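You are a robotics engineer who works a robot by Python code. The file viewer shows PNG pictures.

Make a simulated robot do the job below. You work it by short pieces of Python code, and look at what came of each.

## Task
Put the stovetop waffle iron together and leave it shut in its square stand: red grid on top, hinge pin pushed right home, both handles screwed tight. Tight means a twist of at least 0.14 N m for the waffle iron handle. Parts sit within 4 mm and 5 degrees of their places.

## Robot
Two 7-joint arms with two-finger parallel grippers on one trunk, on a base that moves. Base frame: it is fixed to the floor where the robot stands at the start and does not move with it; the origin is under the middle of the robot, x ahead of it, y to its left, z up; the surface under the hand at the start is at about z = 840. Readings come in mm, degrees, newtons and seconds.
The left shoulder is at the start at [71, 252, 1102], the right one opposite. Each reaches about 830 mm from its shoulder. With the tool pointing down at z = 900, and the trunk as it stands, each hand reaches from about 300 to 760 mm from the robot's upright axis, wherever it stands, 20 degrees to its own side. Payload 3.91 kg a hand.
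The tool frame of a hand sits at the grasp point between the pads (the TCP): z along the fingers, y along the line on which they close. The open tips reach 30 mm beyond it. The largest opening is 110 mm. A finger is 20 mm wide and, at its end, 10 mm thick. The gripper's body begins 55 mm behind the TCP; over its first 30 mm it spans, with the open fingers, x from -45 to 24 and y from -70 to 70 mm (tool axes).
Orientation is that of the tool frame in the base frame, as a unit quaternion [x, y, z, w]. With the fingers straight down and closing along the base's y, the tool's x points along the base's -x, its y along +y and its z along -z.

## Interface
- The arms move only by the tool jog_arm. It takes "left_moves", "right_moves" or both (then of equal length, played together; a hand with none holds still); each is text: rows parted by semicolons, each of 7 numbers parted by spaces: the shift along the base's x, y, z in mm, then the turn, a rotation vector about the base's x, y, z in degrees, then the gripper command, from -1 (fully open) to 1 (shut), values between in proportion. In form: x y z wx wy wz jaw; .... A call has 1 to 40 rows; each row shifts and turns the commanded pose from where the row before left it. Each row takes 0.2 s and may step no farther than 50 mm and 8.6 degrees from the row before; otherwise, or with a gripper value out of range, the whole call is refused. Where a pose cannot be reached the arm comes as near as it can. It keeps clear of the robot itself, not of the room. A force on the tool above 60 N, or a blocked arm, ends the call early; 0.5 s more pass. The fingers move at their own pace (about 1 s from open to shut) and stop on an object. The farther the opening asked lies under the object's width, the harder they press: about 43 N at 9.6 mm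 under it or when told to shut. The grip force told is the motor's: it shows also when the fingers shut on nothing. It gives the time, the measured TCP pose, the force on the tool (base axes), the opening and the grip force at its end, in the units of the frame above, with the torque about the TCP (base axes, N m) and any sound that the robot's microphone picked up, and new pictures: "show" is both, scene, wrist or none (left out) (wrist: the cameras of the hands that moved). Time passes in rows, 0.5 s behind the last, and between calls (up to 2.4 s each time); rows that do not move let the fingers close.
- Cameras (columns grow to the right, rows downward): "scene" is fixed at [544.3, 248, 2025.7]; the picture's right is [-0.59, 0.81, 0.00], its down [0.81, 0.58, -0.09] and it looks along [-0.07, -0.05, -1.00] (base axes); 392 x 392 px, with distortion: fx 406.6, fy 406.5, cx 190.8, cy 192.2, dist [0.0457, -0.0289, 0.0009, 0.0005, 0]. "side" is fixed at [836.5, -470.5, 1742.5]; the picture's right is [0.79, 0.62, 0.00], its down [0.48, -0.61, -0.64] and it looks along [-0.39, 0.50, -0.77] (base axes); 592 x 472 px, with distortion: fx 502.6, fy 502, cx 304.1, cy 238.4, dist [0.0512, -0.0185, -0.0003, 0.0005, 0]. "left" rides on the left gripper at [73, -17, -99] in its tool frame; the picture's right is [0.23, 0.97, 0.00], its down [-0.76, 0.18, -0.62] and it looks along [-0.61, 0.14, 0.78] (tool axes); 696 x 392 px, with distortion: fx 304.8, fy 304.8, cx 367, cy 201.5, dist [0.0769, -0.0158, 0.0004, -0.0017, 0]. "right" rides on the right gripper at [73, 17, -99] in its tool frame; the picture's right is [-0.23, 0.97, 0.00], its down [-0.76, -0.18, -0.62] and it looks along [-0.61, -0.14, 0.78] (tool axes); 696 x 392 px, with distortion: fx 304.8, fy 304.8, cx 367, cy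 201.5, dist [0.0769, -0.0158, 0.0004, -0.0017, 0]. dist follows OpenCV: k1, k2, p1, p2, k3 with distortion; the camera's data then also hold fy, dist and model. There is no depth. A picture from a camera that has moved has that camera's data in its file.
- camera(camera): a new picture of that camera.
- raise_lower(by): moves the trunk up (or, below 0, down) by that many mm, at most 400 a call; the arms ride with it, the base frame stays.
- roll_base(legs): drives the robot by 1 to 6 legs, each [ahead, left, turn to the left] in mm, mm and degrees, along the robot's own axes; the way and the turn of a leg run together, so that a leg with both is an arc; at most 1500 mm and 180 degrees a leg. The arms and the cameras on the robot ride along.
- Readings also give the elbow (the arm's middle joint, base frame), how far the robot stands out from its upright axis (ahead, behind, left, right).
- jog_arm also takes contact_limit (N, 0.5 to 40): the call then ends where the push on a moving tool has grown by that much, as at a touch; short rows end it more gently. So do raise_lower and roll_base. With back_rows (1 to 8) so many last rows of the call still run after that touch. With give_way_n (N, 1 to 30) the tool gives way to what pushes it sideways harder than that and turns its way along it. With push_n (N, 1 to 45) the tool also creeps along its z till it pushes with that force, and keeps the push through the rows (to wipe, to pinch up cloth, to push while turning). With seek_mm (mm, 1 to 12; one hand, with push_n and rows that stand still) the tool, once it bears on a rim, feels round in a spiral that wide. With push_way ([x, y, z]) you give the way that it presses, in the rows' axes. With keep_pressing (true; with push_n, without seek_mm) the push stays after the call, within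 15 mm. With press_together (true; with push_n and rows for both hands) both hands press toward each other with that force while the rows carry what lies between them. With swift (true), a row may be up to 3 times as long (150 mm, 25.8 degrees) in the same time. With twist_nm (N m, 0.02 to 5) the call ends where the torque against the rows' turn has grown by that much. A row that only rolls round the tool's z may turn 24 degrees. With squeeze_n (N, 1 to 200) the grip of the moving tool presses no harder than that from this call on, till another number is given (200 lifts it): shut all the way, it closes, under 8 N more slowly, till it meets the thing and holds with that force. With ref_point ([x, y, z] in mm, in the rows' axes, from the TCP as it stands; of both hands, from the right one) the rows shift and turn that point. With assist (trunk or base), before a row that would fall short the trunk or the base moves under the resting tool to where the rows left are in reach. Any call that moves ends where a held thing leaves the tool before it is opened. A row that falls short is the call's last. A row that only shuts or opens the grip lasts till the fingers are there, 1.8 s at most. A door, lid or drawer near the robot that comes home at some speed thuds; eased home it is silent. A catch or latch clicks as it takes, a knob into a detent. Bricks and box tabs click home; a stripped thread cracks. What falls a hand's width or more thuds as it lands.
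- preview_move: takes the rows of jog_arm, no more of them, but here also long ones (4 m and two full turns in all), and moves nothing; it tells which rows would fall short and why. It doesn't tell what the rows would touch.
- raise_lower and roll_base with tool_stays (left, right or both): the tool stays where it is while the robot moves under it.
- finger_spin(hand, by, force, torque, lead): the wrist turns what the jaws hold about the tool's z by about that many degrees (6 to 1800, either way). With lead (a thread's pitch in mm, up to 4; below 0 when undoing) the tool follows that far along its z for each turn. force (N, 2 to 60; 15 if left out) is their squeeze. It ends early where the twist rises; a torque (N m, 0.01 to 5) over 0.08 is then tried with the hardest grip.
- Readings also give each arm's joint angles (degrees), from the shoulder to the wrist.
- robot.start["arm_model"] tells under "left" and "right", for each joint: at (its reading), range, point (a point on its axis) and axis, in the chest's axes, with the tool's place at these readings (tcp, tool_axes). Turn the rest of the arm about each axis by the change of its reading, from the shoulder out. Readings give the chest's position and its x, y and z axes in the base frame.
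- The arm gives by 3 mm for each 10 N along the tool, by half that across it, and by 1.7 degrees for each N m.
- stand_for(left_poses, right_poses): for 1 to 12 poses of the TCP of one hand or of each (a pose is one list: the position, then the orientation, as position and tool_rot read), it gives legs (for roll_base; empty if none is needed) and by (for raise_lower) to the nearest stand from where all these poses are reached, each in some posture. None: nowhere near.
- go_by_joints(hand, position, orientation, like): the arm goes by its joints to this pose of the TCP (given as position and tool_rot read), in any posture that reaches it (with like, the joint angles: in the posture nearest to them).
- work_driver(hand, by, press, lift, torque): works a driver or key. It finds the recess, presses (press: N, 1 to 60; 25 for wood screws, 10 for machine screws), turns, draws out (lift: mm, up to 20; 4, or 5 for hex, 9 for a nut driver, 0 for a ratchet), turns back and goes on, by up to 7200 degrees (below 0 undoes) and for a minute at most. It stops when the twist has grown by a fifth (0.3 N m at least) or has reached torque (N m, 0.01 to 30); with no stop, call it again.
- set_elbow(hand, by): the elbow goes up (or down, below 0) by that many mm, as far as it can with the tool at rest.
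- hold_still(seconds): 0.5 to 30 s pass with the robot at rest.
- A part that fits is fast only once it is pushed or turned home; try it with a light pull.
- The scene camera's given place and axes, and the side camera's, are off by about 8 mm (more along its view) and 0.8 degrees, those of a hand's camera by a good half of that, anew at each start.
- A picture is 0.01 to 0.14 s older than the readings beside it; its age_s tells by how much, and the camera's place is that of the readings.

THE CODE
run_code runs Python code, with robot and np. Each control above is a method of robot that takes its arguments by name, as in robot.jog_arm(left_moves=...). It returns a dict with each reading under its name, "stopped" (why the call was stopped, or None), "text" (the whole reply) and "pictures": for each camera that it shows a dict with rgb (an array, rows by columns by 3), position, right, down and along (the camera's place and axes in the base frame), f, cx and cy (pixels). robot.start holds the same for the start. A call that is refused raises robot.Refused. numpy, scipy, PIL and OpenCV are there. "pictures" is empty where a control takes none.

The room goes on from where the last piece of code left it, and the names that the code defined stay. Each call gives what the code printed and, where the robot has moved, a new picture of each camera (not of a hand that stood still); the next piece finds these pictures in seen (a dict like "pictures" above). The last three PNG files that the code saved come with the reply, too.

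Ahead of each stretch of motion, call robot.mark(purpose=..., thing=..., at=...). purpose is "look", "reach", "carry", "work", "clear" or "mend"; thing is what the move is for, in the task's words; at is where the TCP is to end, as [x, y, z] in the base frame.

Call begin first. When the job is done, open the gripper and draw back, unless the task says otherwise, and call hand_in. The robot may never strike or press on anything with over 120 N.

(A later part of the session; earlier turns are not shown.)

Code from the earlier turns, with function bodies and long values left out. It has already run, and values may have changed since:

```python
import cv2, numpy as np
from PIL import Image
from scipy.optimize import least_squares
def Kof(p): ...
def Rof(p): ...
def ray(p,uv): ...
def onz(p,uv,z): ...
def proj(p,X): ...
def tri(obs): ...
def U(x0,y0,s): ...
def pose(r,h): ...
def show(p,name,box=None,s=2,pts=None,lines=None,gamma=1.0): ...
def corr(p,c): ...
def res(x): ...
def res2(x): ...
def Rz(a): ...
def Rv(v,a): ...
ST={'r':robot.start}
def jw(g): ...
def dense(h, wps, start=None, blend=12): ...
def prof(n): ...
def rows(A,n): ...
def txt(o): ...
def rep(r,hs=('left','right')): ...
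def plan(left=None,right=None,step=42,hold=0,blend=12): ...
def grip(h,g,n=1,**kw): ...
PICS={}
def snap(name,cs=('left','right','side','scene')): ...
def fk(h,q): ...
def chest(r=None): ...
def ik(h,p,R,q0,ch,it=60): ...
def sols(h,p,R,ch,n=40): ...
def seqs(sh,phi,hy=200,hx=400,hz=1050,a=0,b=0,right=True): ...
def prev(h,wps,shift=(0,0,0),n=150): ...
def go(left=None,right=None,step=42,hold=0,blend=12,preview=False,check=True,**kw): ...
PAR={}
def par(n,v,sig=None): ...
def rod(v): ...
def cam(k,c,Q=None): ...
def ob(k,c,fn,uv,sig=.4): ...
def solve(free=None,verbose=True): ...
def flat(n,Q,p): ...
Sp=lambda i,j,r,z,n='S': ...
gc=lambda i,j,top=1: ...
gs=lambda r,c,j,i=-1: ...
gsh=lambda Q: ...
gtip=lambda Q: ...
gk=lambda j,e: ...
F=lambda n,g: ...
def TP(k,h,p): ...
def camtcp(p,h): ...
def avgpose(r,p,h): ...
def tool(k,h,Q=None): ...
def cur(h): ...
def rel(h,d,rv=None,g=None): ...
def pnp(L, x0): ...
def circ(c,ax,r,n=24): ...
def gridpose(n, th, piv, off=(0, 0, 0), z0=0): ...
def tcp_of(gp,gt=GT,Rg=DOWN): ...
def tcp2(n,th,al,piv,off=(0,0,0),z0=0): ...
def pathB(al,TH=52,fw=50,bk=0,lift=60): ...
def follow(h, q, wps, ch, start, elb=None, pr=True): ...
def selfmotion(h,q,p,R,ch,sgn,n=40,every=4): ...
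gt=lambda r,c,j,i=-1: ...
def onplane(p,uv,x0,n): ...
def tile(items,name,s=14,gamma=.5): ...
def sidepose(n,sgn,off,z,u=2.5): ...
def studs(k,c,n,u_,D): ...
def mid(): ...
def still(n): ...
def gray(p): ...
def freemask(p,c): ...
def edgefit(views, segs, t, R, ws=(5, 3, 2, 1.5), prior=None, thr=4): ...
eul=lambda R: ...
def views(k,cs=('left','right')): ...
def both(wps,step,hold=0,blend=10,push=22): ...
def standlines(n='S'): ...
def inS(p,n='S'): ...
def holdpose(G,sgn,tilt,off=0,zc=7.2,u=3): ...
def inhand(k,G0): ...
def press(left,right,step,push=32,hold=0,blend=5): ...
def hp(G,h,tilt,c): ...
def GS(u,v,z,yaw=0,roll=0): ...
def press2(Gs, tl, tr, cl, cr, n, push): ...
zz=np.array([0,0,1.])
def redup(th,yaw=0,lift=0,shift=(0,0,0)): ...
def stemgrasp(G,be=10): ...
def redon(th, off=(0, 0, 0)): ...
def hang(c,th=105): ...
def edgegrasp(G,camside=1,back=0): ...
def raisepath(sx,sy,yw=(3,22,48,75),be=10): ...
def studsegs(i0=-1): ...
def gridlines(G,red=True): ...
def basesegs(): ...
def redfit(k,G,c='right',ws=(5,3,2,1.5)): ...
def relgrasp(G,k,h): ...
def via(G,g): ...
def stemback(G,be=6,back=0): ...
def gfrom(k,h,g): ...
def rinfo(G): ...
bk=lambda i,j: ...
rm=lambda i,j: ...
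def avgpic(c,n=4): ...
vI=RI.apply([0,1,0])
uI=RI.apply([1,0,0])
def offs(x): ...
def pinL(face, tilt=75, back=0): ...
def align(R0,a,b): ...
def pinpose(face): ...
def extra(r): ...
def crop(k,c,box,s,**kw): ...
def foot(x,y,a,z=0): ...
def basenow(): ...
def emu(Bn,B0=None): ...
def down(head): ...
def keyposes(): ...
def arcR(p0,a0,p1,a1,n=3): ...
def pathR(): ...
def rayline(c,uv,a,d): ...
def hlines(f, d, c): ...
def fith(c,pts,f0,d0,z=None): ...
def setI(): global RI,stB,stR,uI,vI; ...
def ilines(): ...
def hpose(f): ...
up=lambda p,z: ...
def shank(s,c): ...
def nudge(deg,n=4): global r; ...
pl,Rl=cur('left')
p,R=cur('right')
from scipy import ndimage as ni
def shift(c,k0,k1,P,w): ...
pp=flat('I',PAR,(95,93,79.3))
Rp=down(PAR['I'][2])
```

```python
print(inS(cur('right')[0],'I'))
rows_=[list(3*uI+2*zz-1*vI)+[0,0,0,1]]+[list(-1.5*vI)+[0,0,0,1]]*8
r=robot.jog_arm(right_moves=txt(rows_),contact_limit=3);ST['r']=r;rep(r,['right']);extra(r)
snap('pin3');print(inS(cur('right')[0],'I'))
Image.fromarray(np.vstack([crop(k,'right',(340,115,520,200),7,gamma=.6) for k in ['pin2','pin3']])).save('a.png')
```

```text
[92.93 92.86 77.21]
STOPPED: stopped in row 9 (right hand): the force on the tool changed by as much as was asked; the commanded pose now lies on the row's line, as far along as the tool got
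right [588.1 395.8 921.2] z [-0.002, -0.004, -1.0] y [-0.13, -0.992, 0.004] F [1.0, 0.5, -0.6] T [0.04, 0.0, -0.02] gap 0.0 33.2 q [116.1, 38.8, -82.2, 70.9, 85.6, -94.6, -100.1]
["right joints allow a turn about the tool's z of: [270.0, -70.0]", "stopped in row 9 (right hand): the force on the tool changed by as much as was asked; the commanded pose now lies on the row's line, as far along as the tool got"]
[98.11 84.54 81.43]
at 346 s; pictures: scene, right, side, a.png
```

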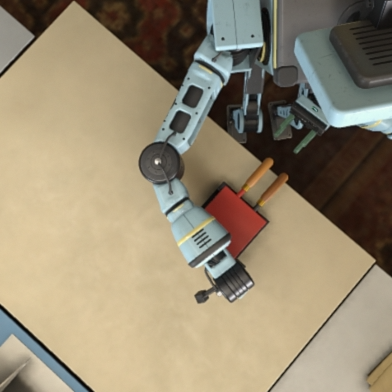

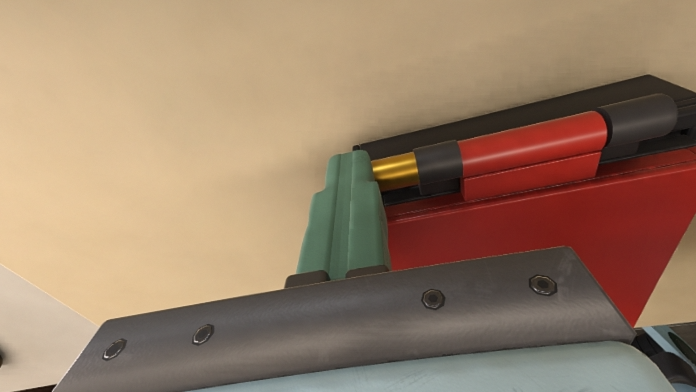

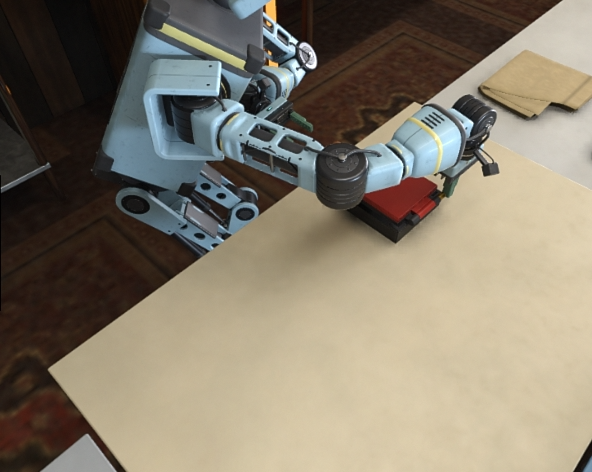

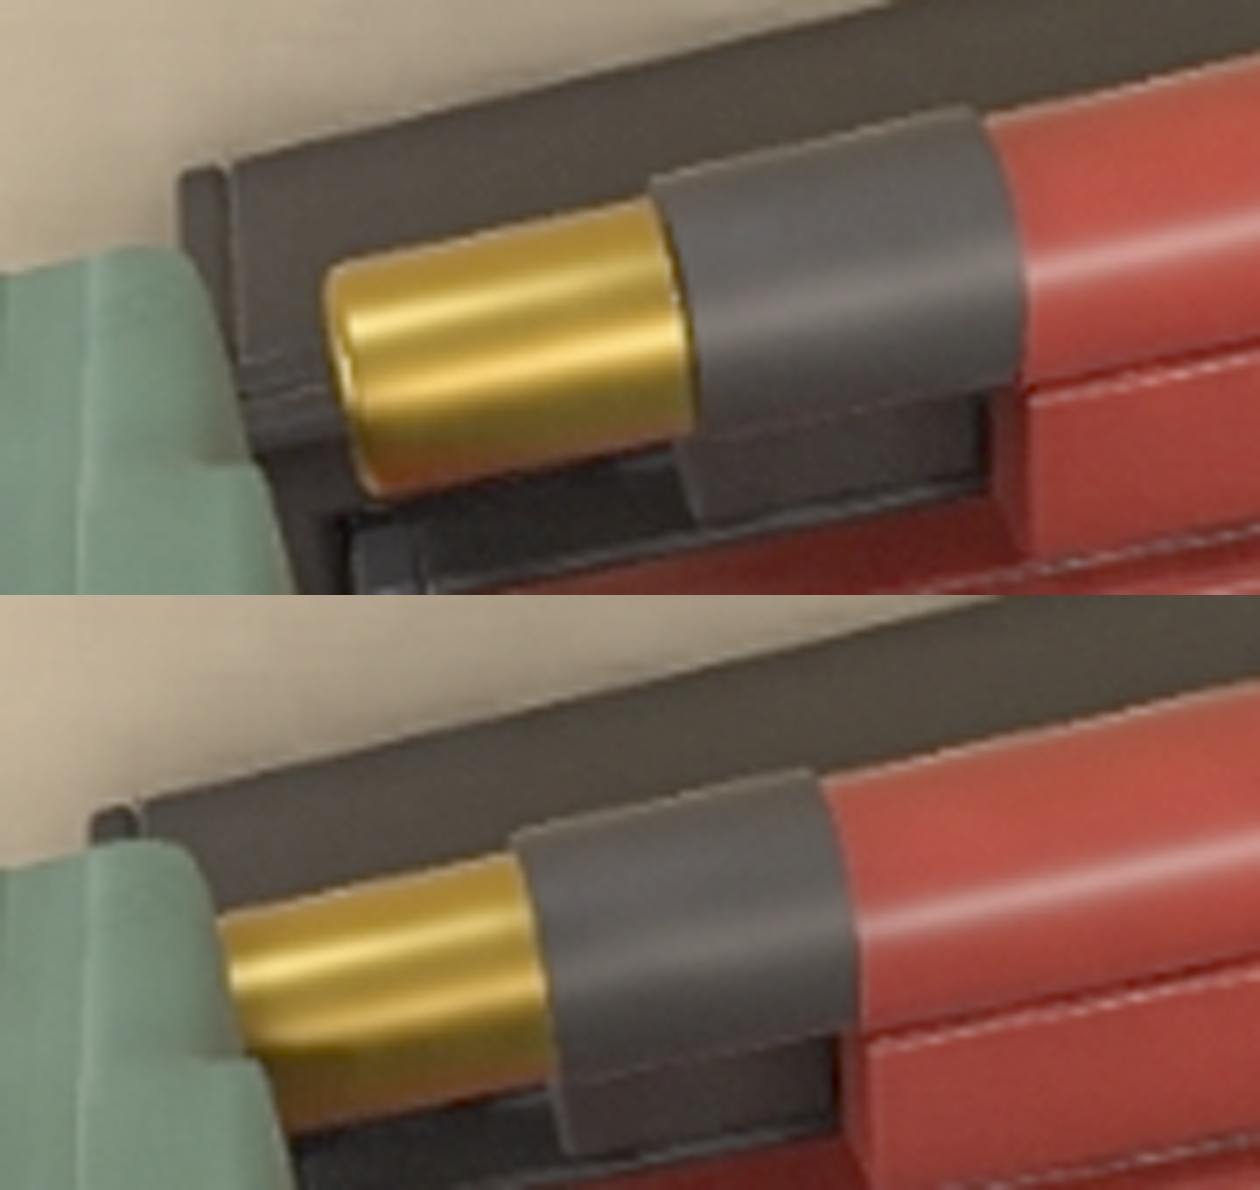

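```python
p,R=cur('right');e=p+25*vI+20*uI+125*zz
robot.mark(purpose='clear',thing='hinge pin',at=list(e))
r=go(right=[(p+8*vI+8*zz,R,0),(p+14*vI+5*uI+45*zz,R,0),(e,R,60)],step=30,blend=5)
snap('end2')
show(cam('end2','right'),'a.png',(380,20,660,230),4.5,gamma=.6)
show(cam('end2','side'),'b.png',(300,125,460,250),7,gamma=.6)
show(cam('end2','left'),'c.png',(230,0,470,160),5,gamma=.6)
```

```text
right [ 610.6  416.6 1044. ] z [-0.006, -0.002, -1.0] y [-0.128, -0.992, 0.002] F [0.0, 0.4, 0.1] T [-0.02, 0.0, -0.01] gap 60.2 0.1 q [127.4, 29.3, -78.2, 52.1, 86.2, -106.6, -108.8]
  > right joints allow a turn about the tool's z of: [280.0, -60.0]
at 348 s; pictures: scene, right, side, a.png, b.png, c.png
```

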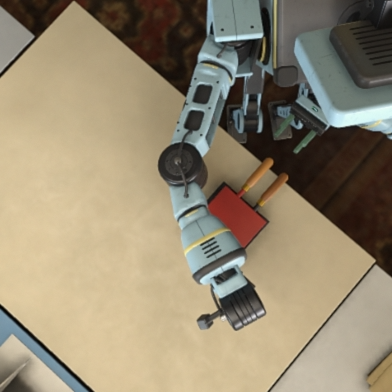

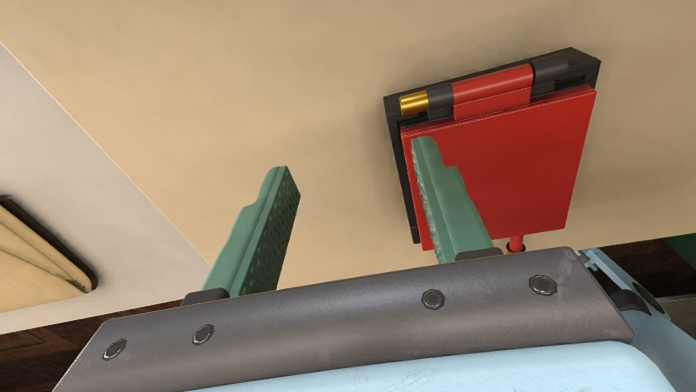

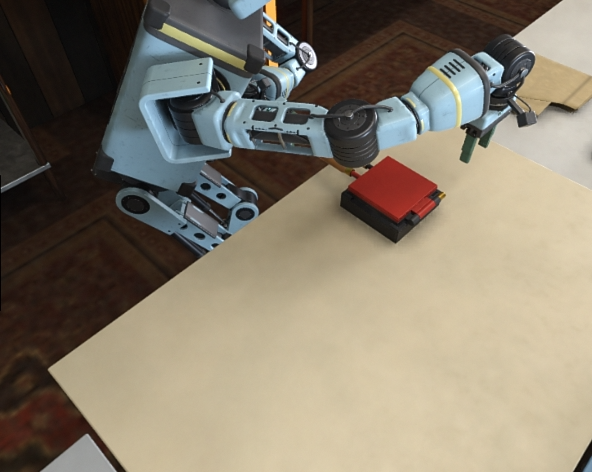

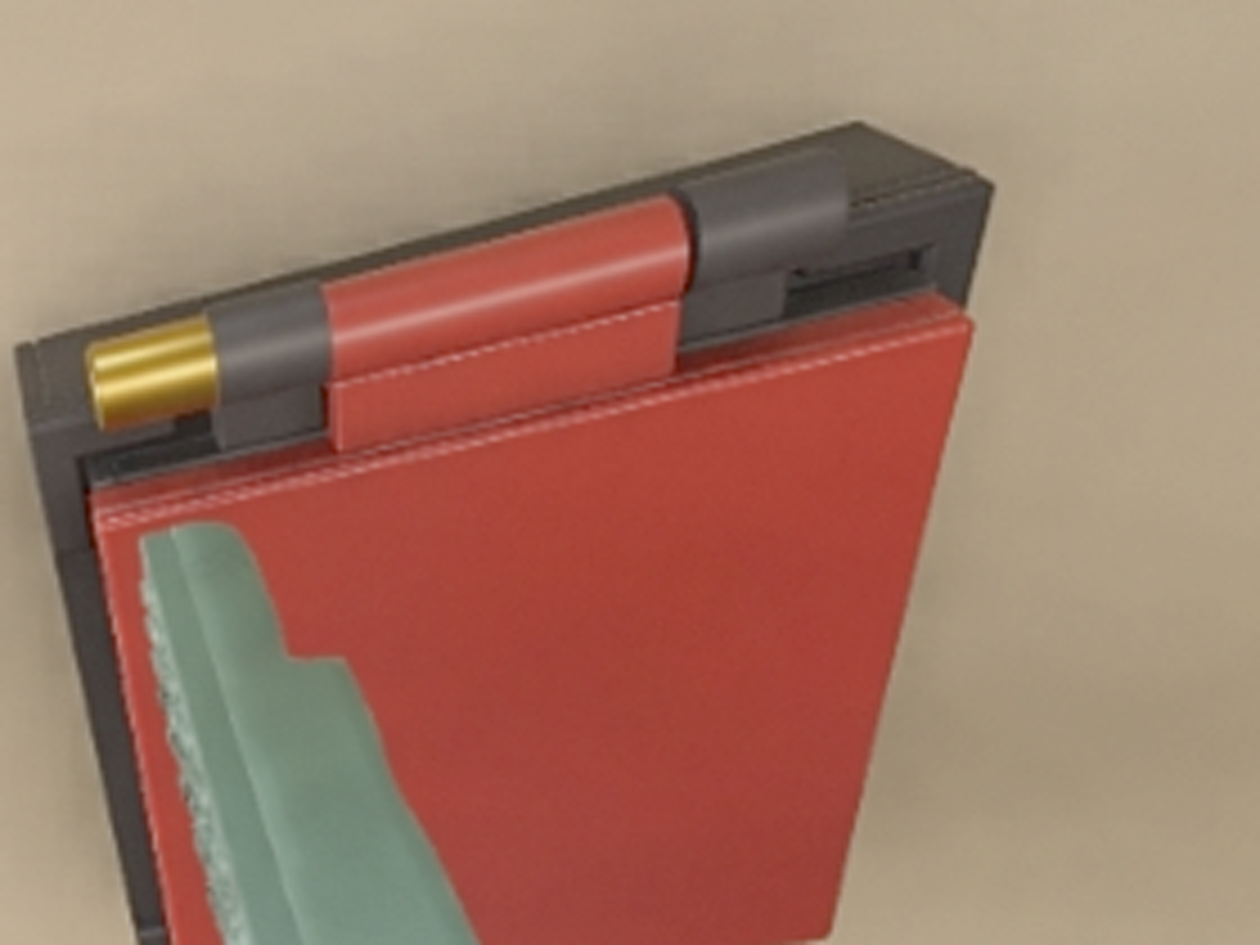

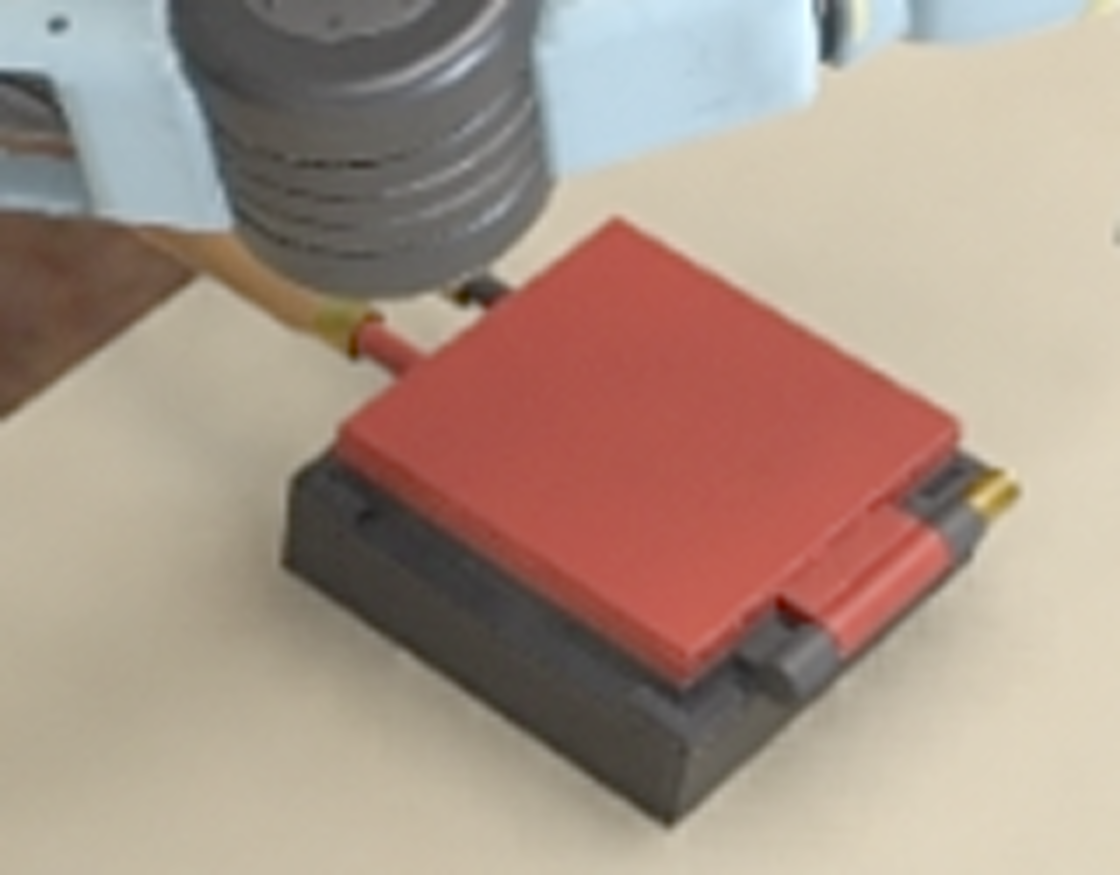

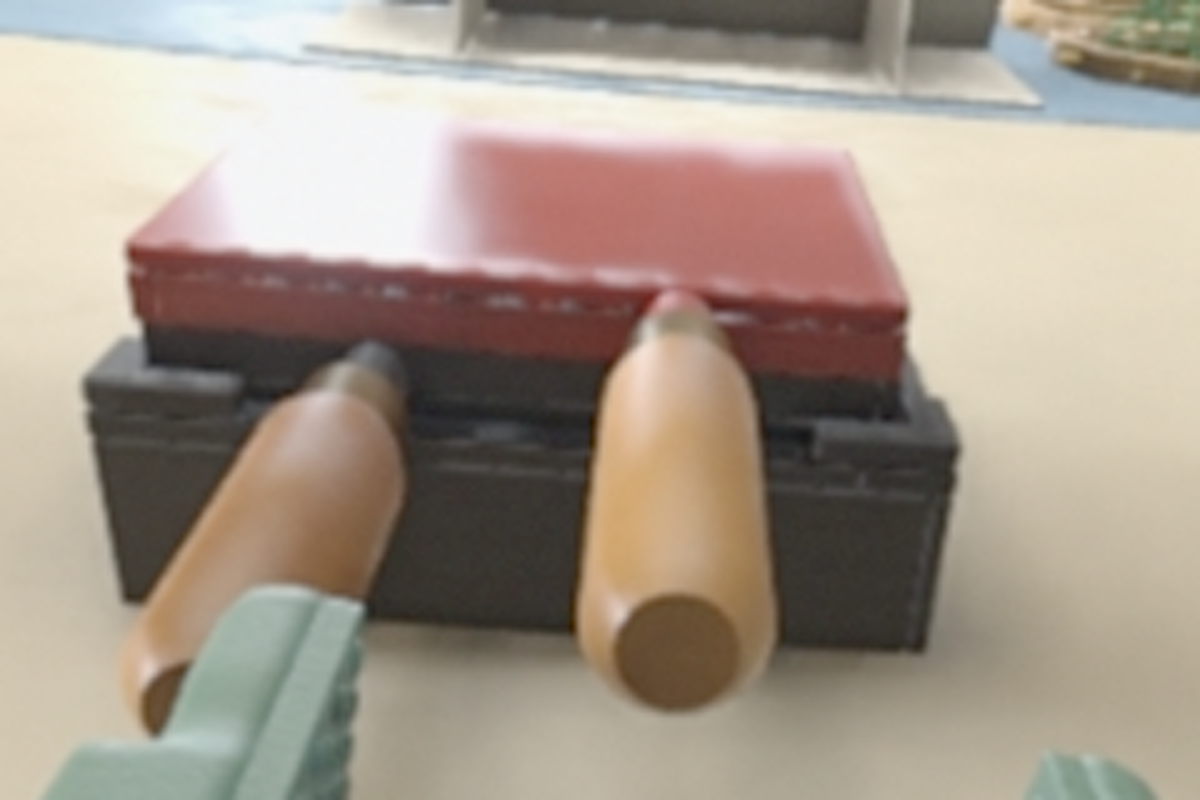

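Request:
hand_in()

```text
Handed in.
```

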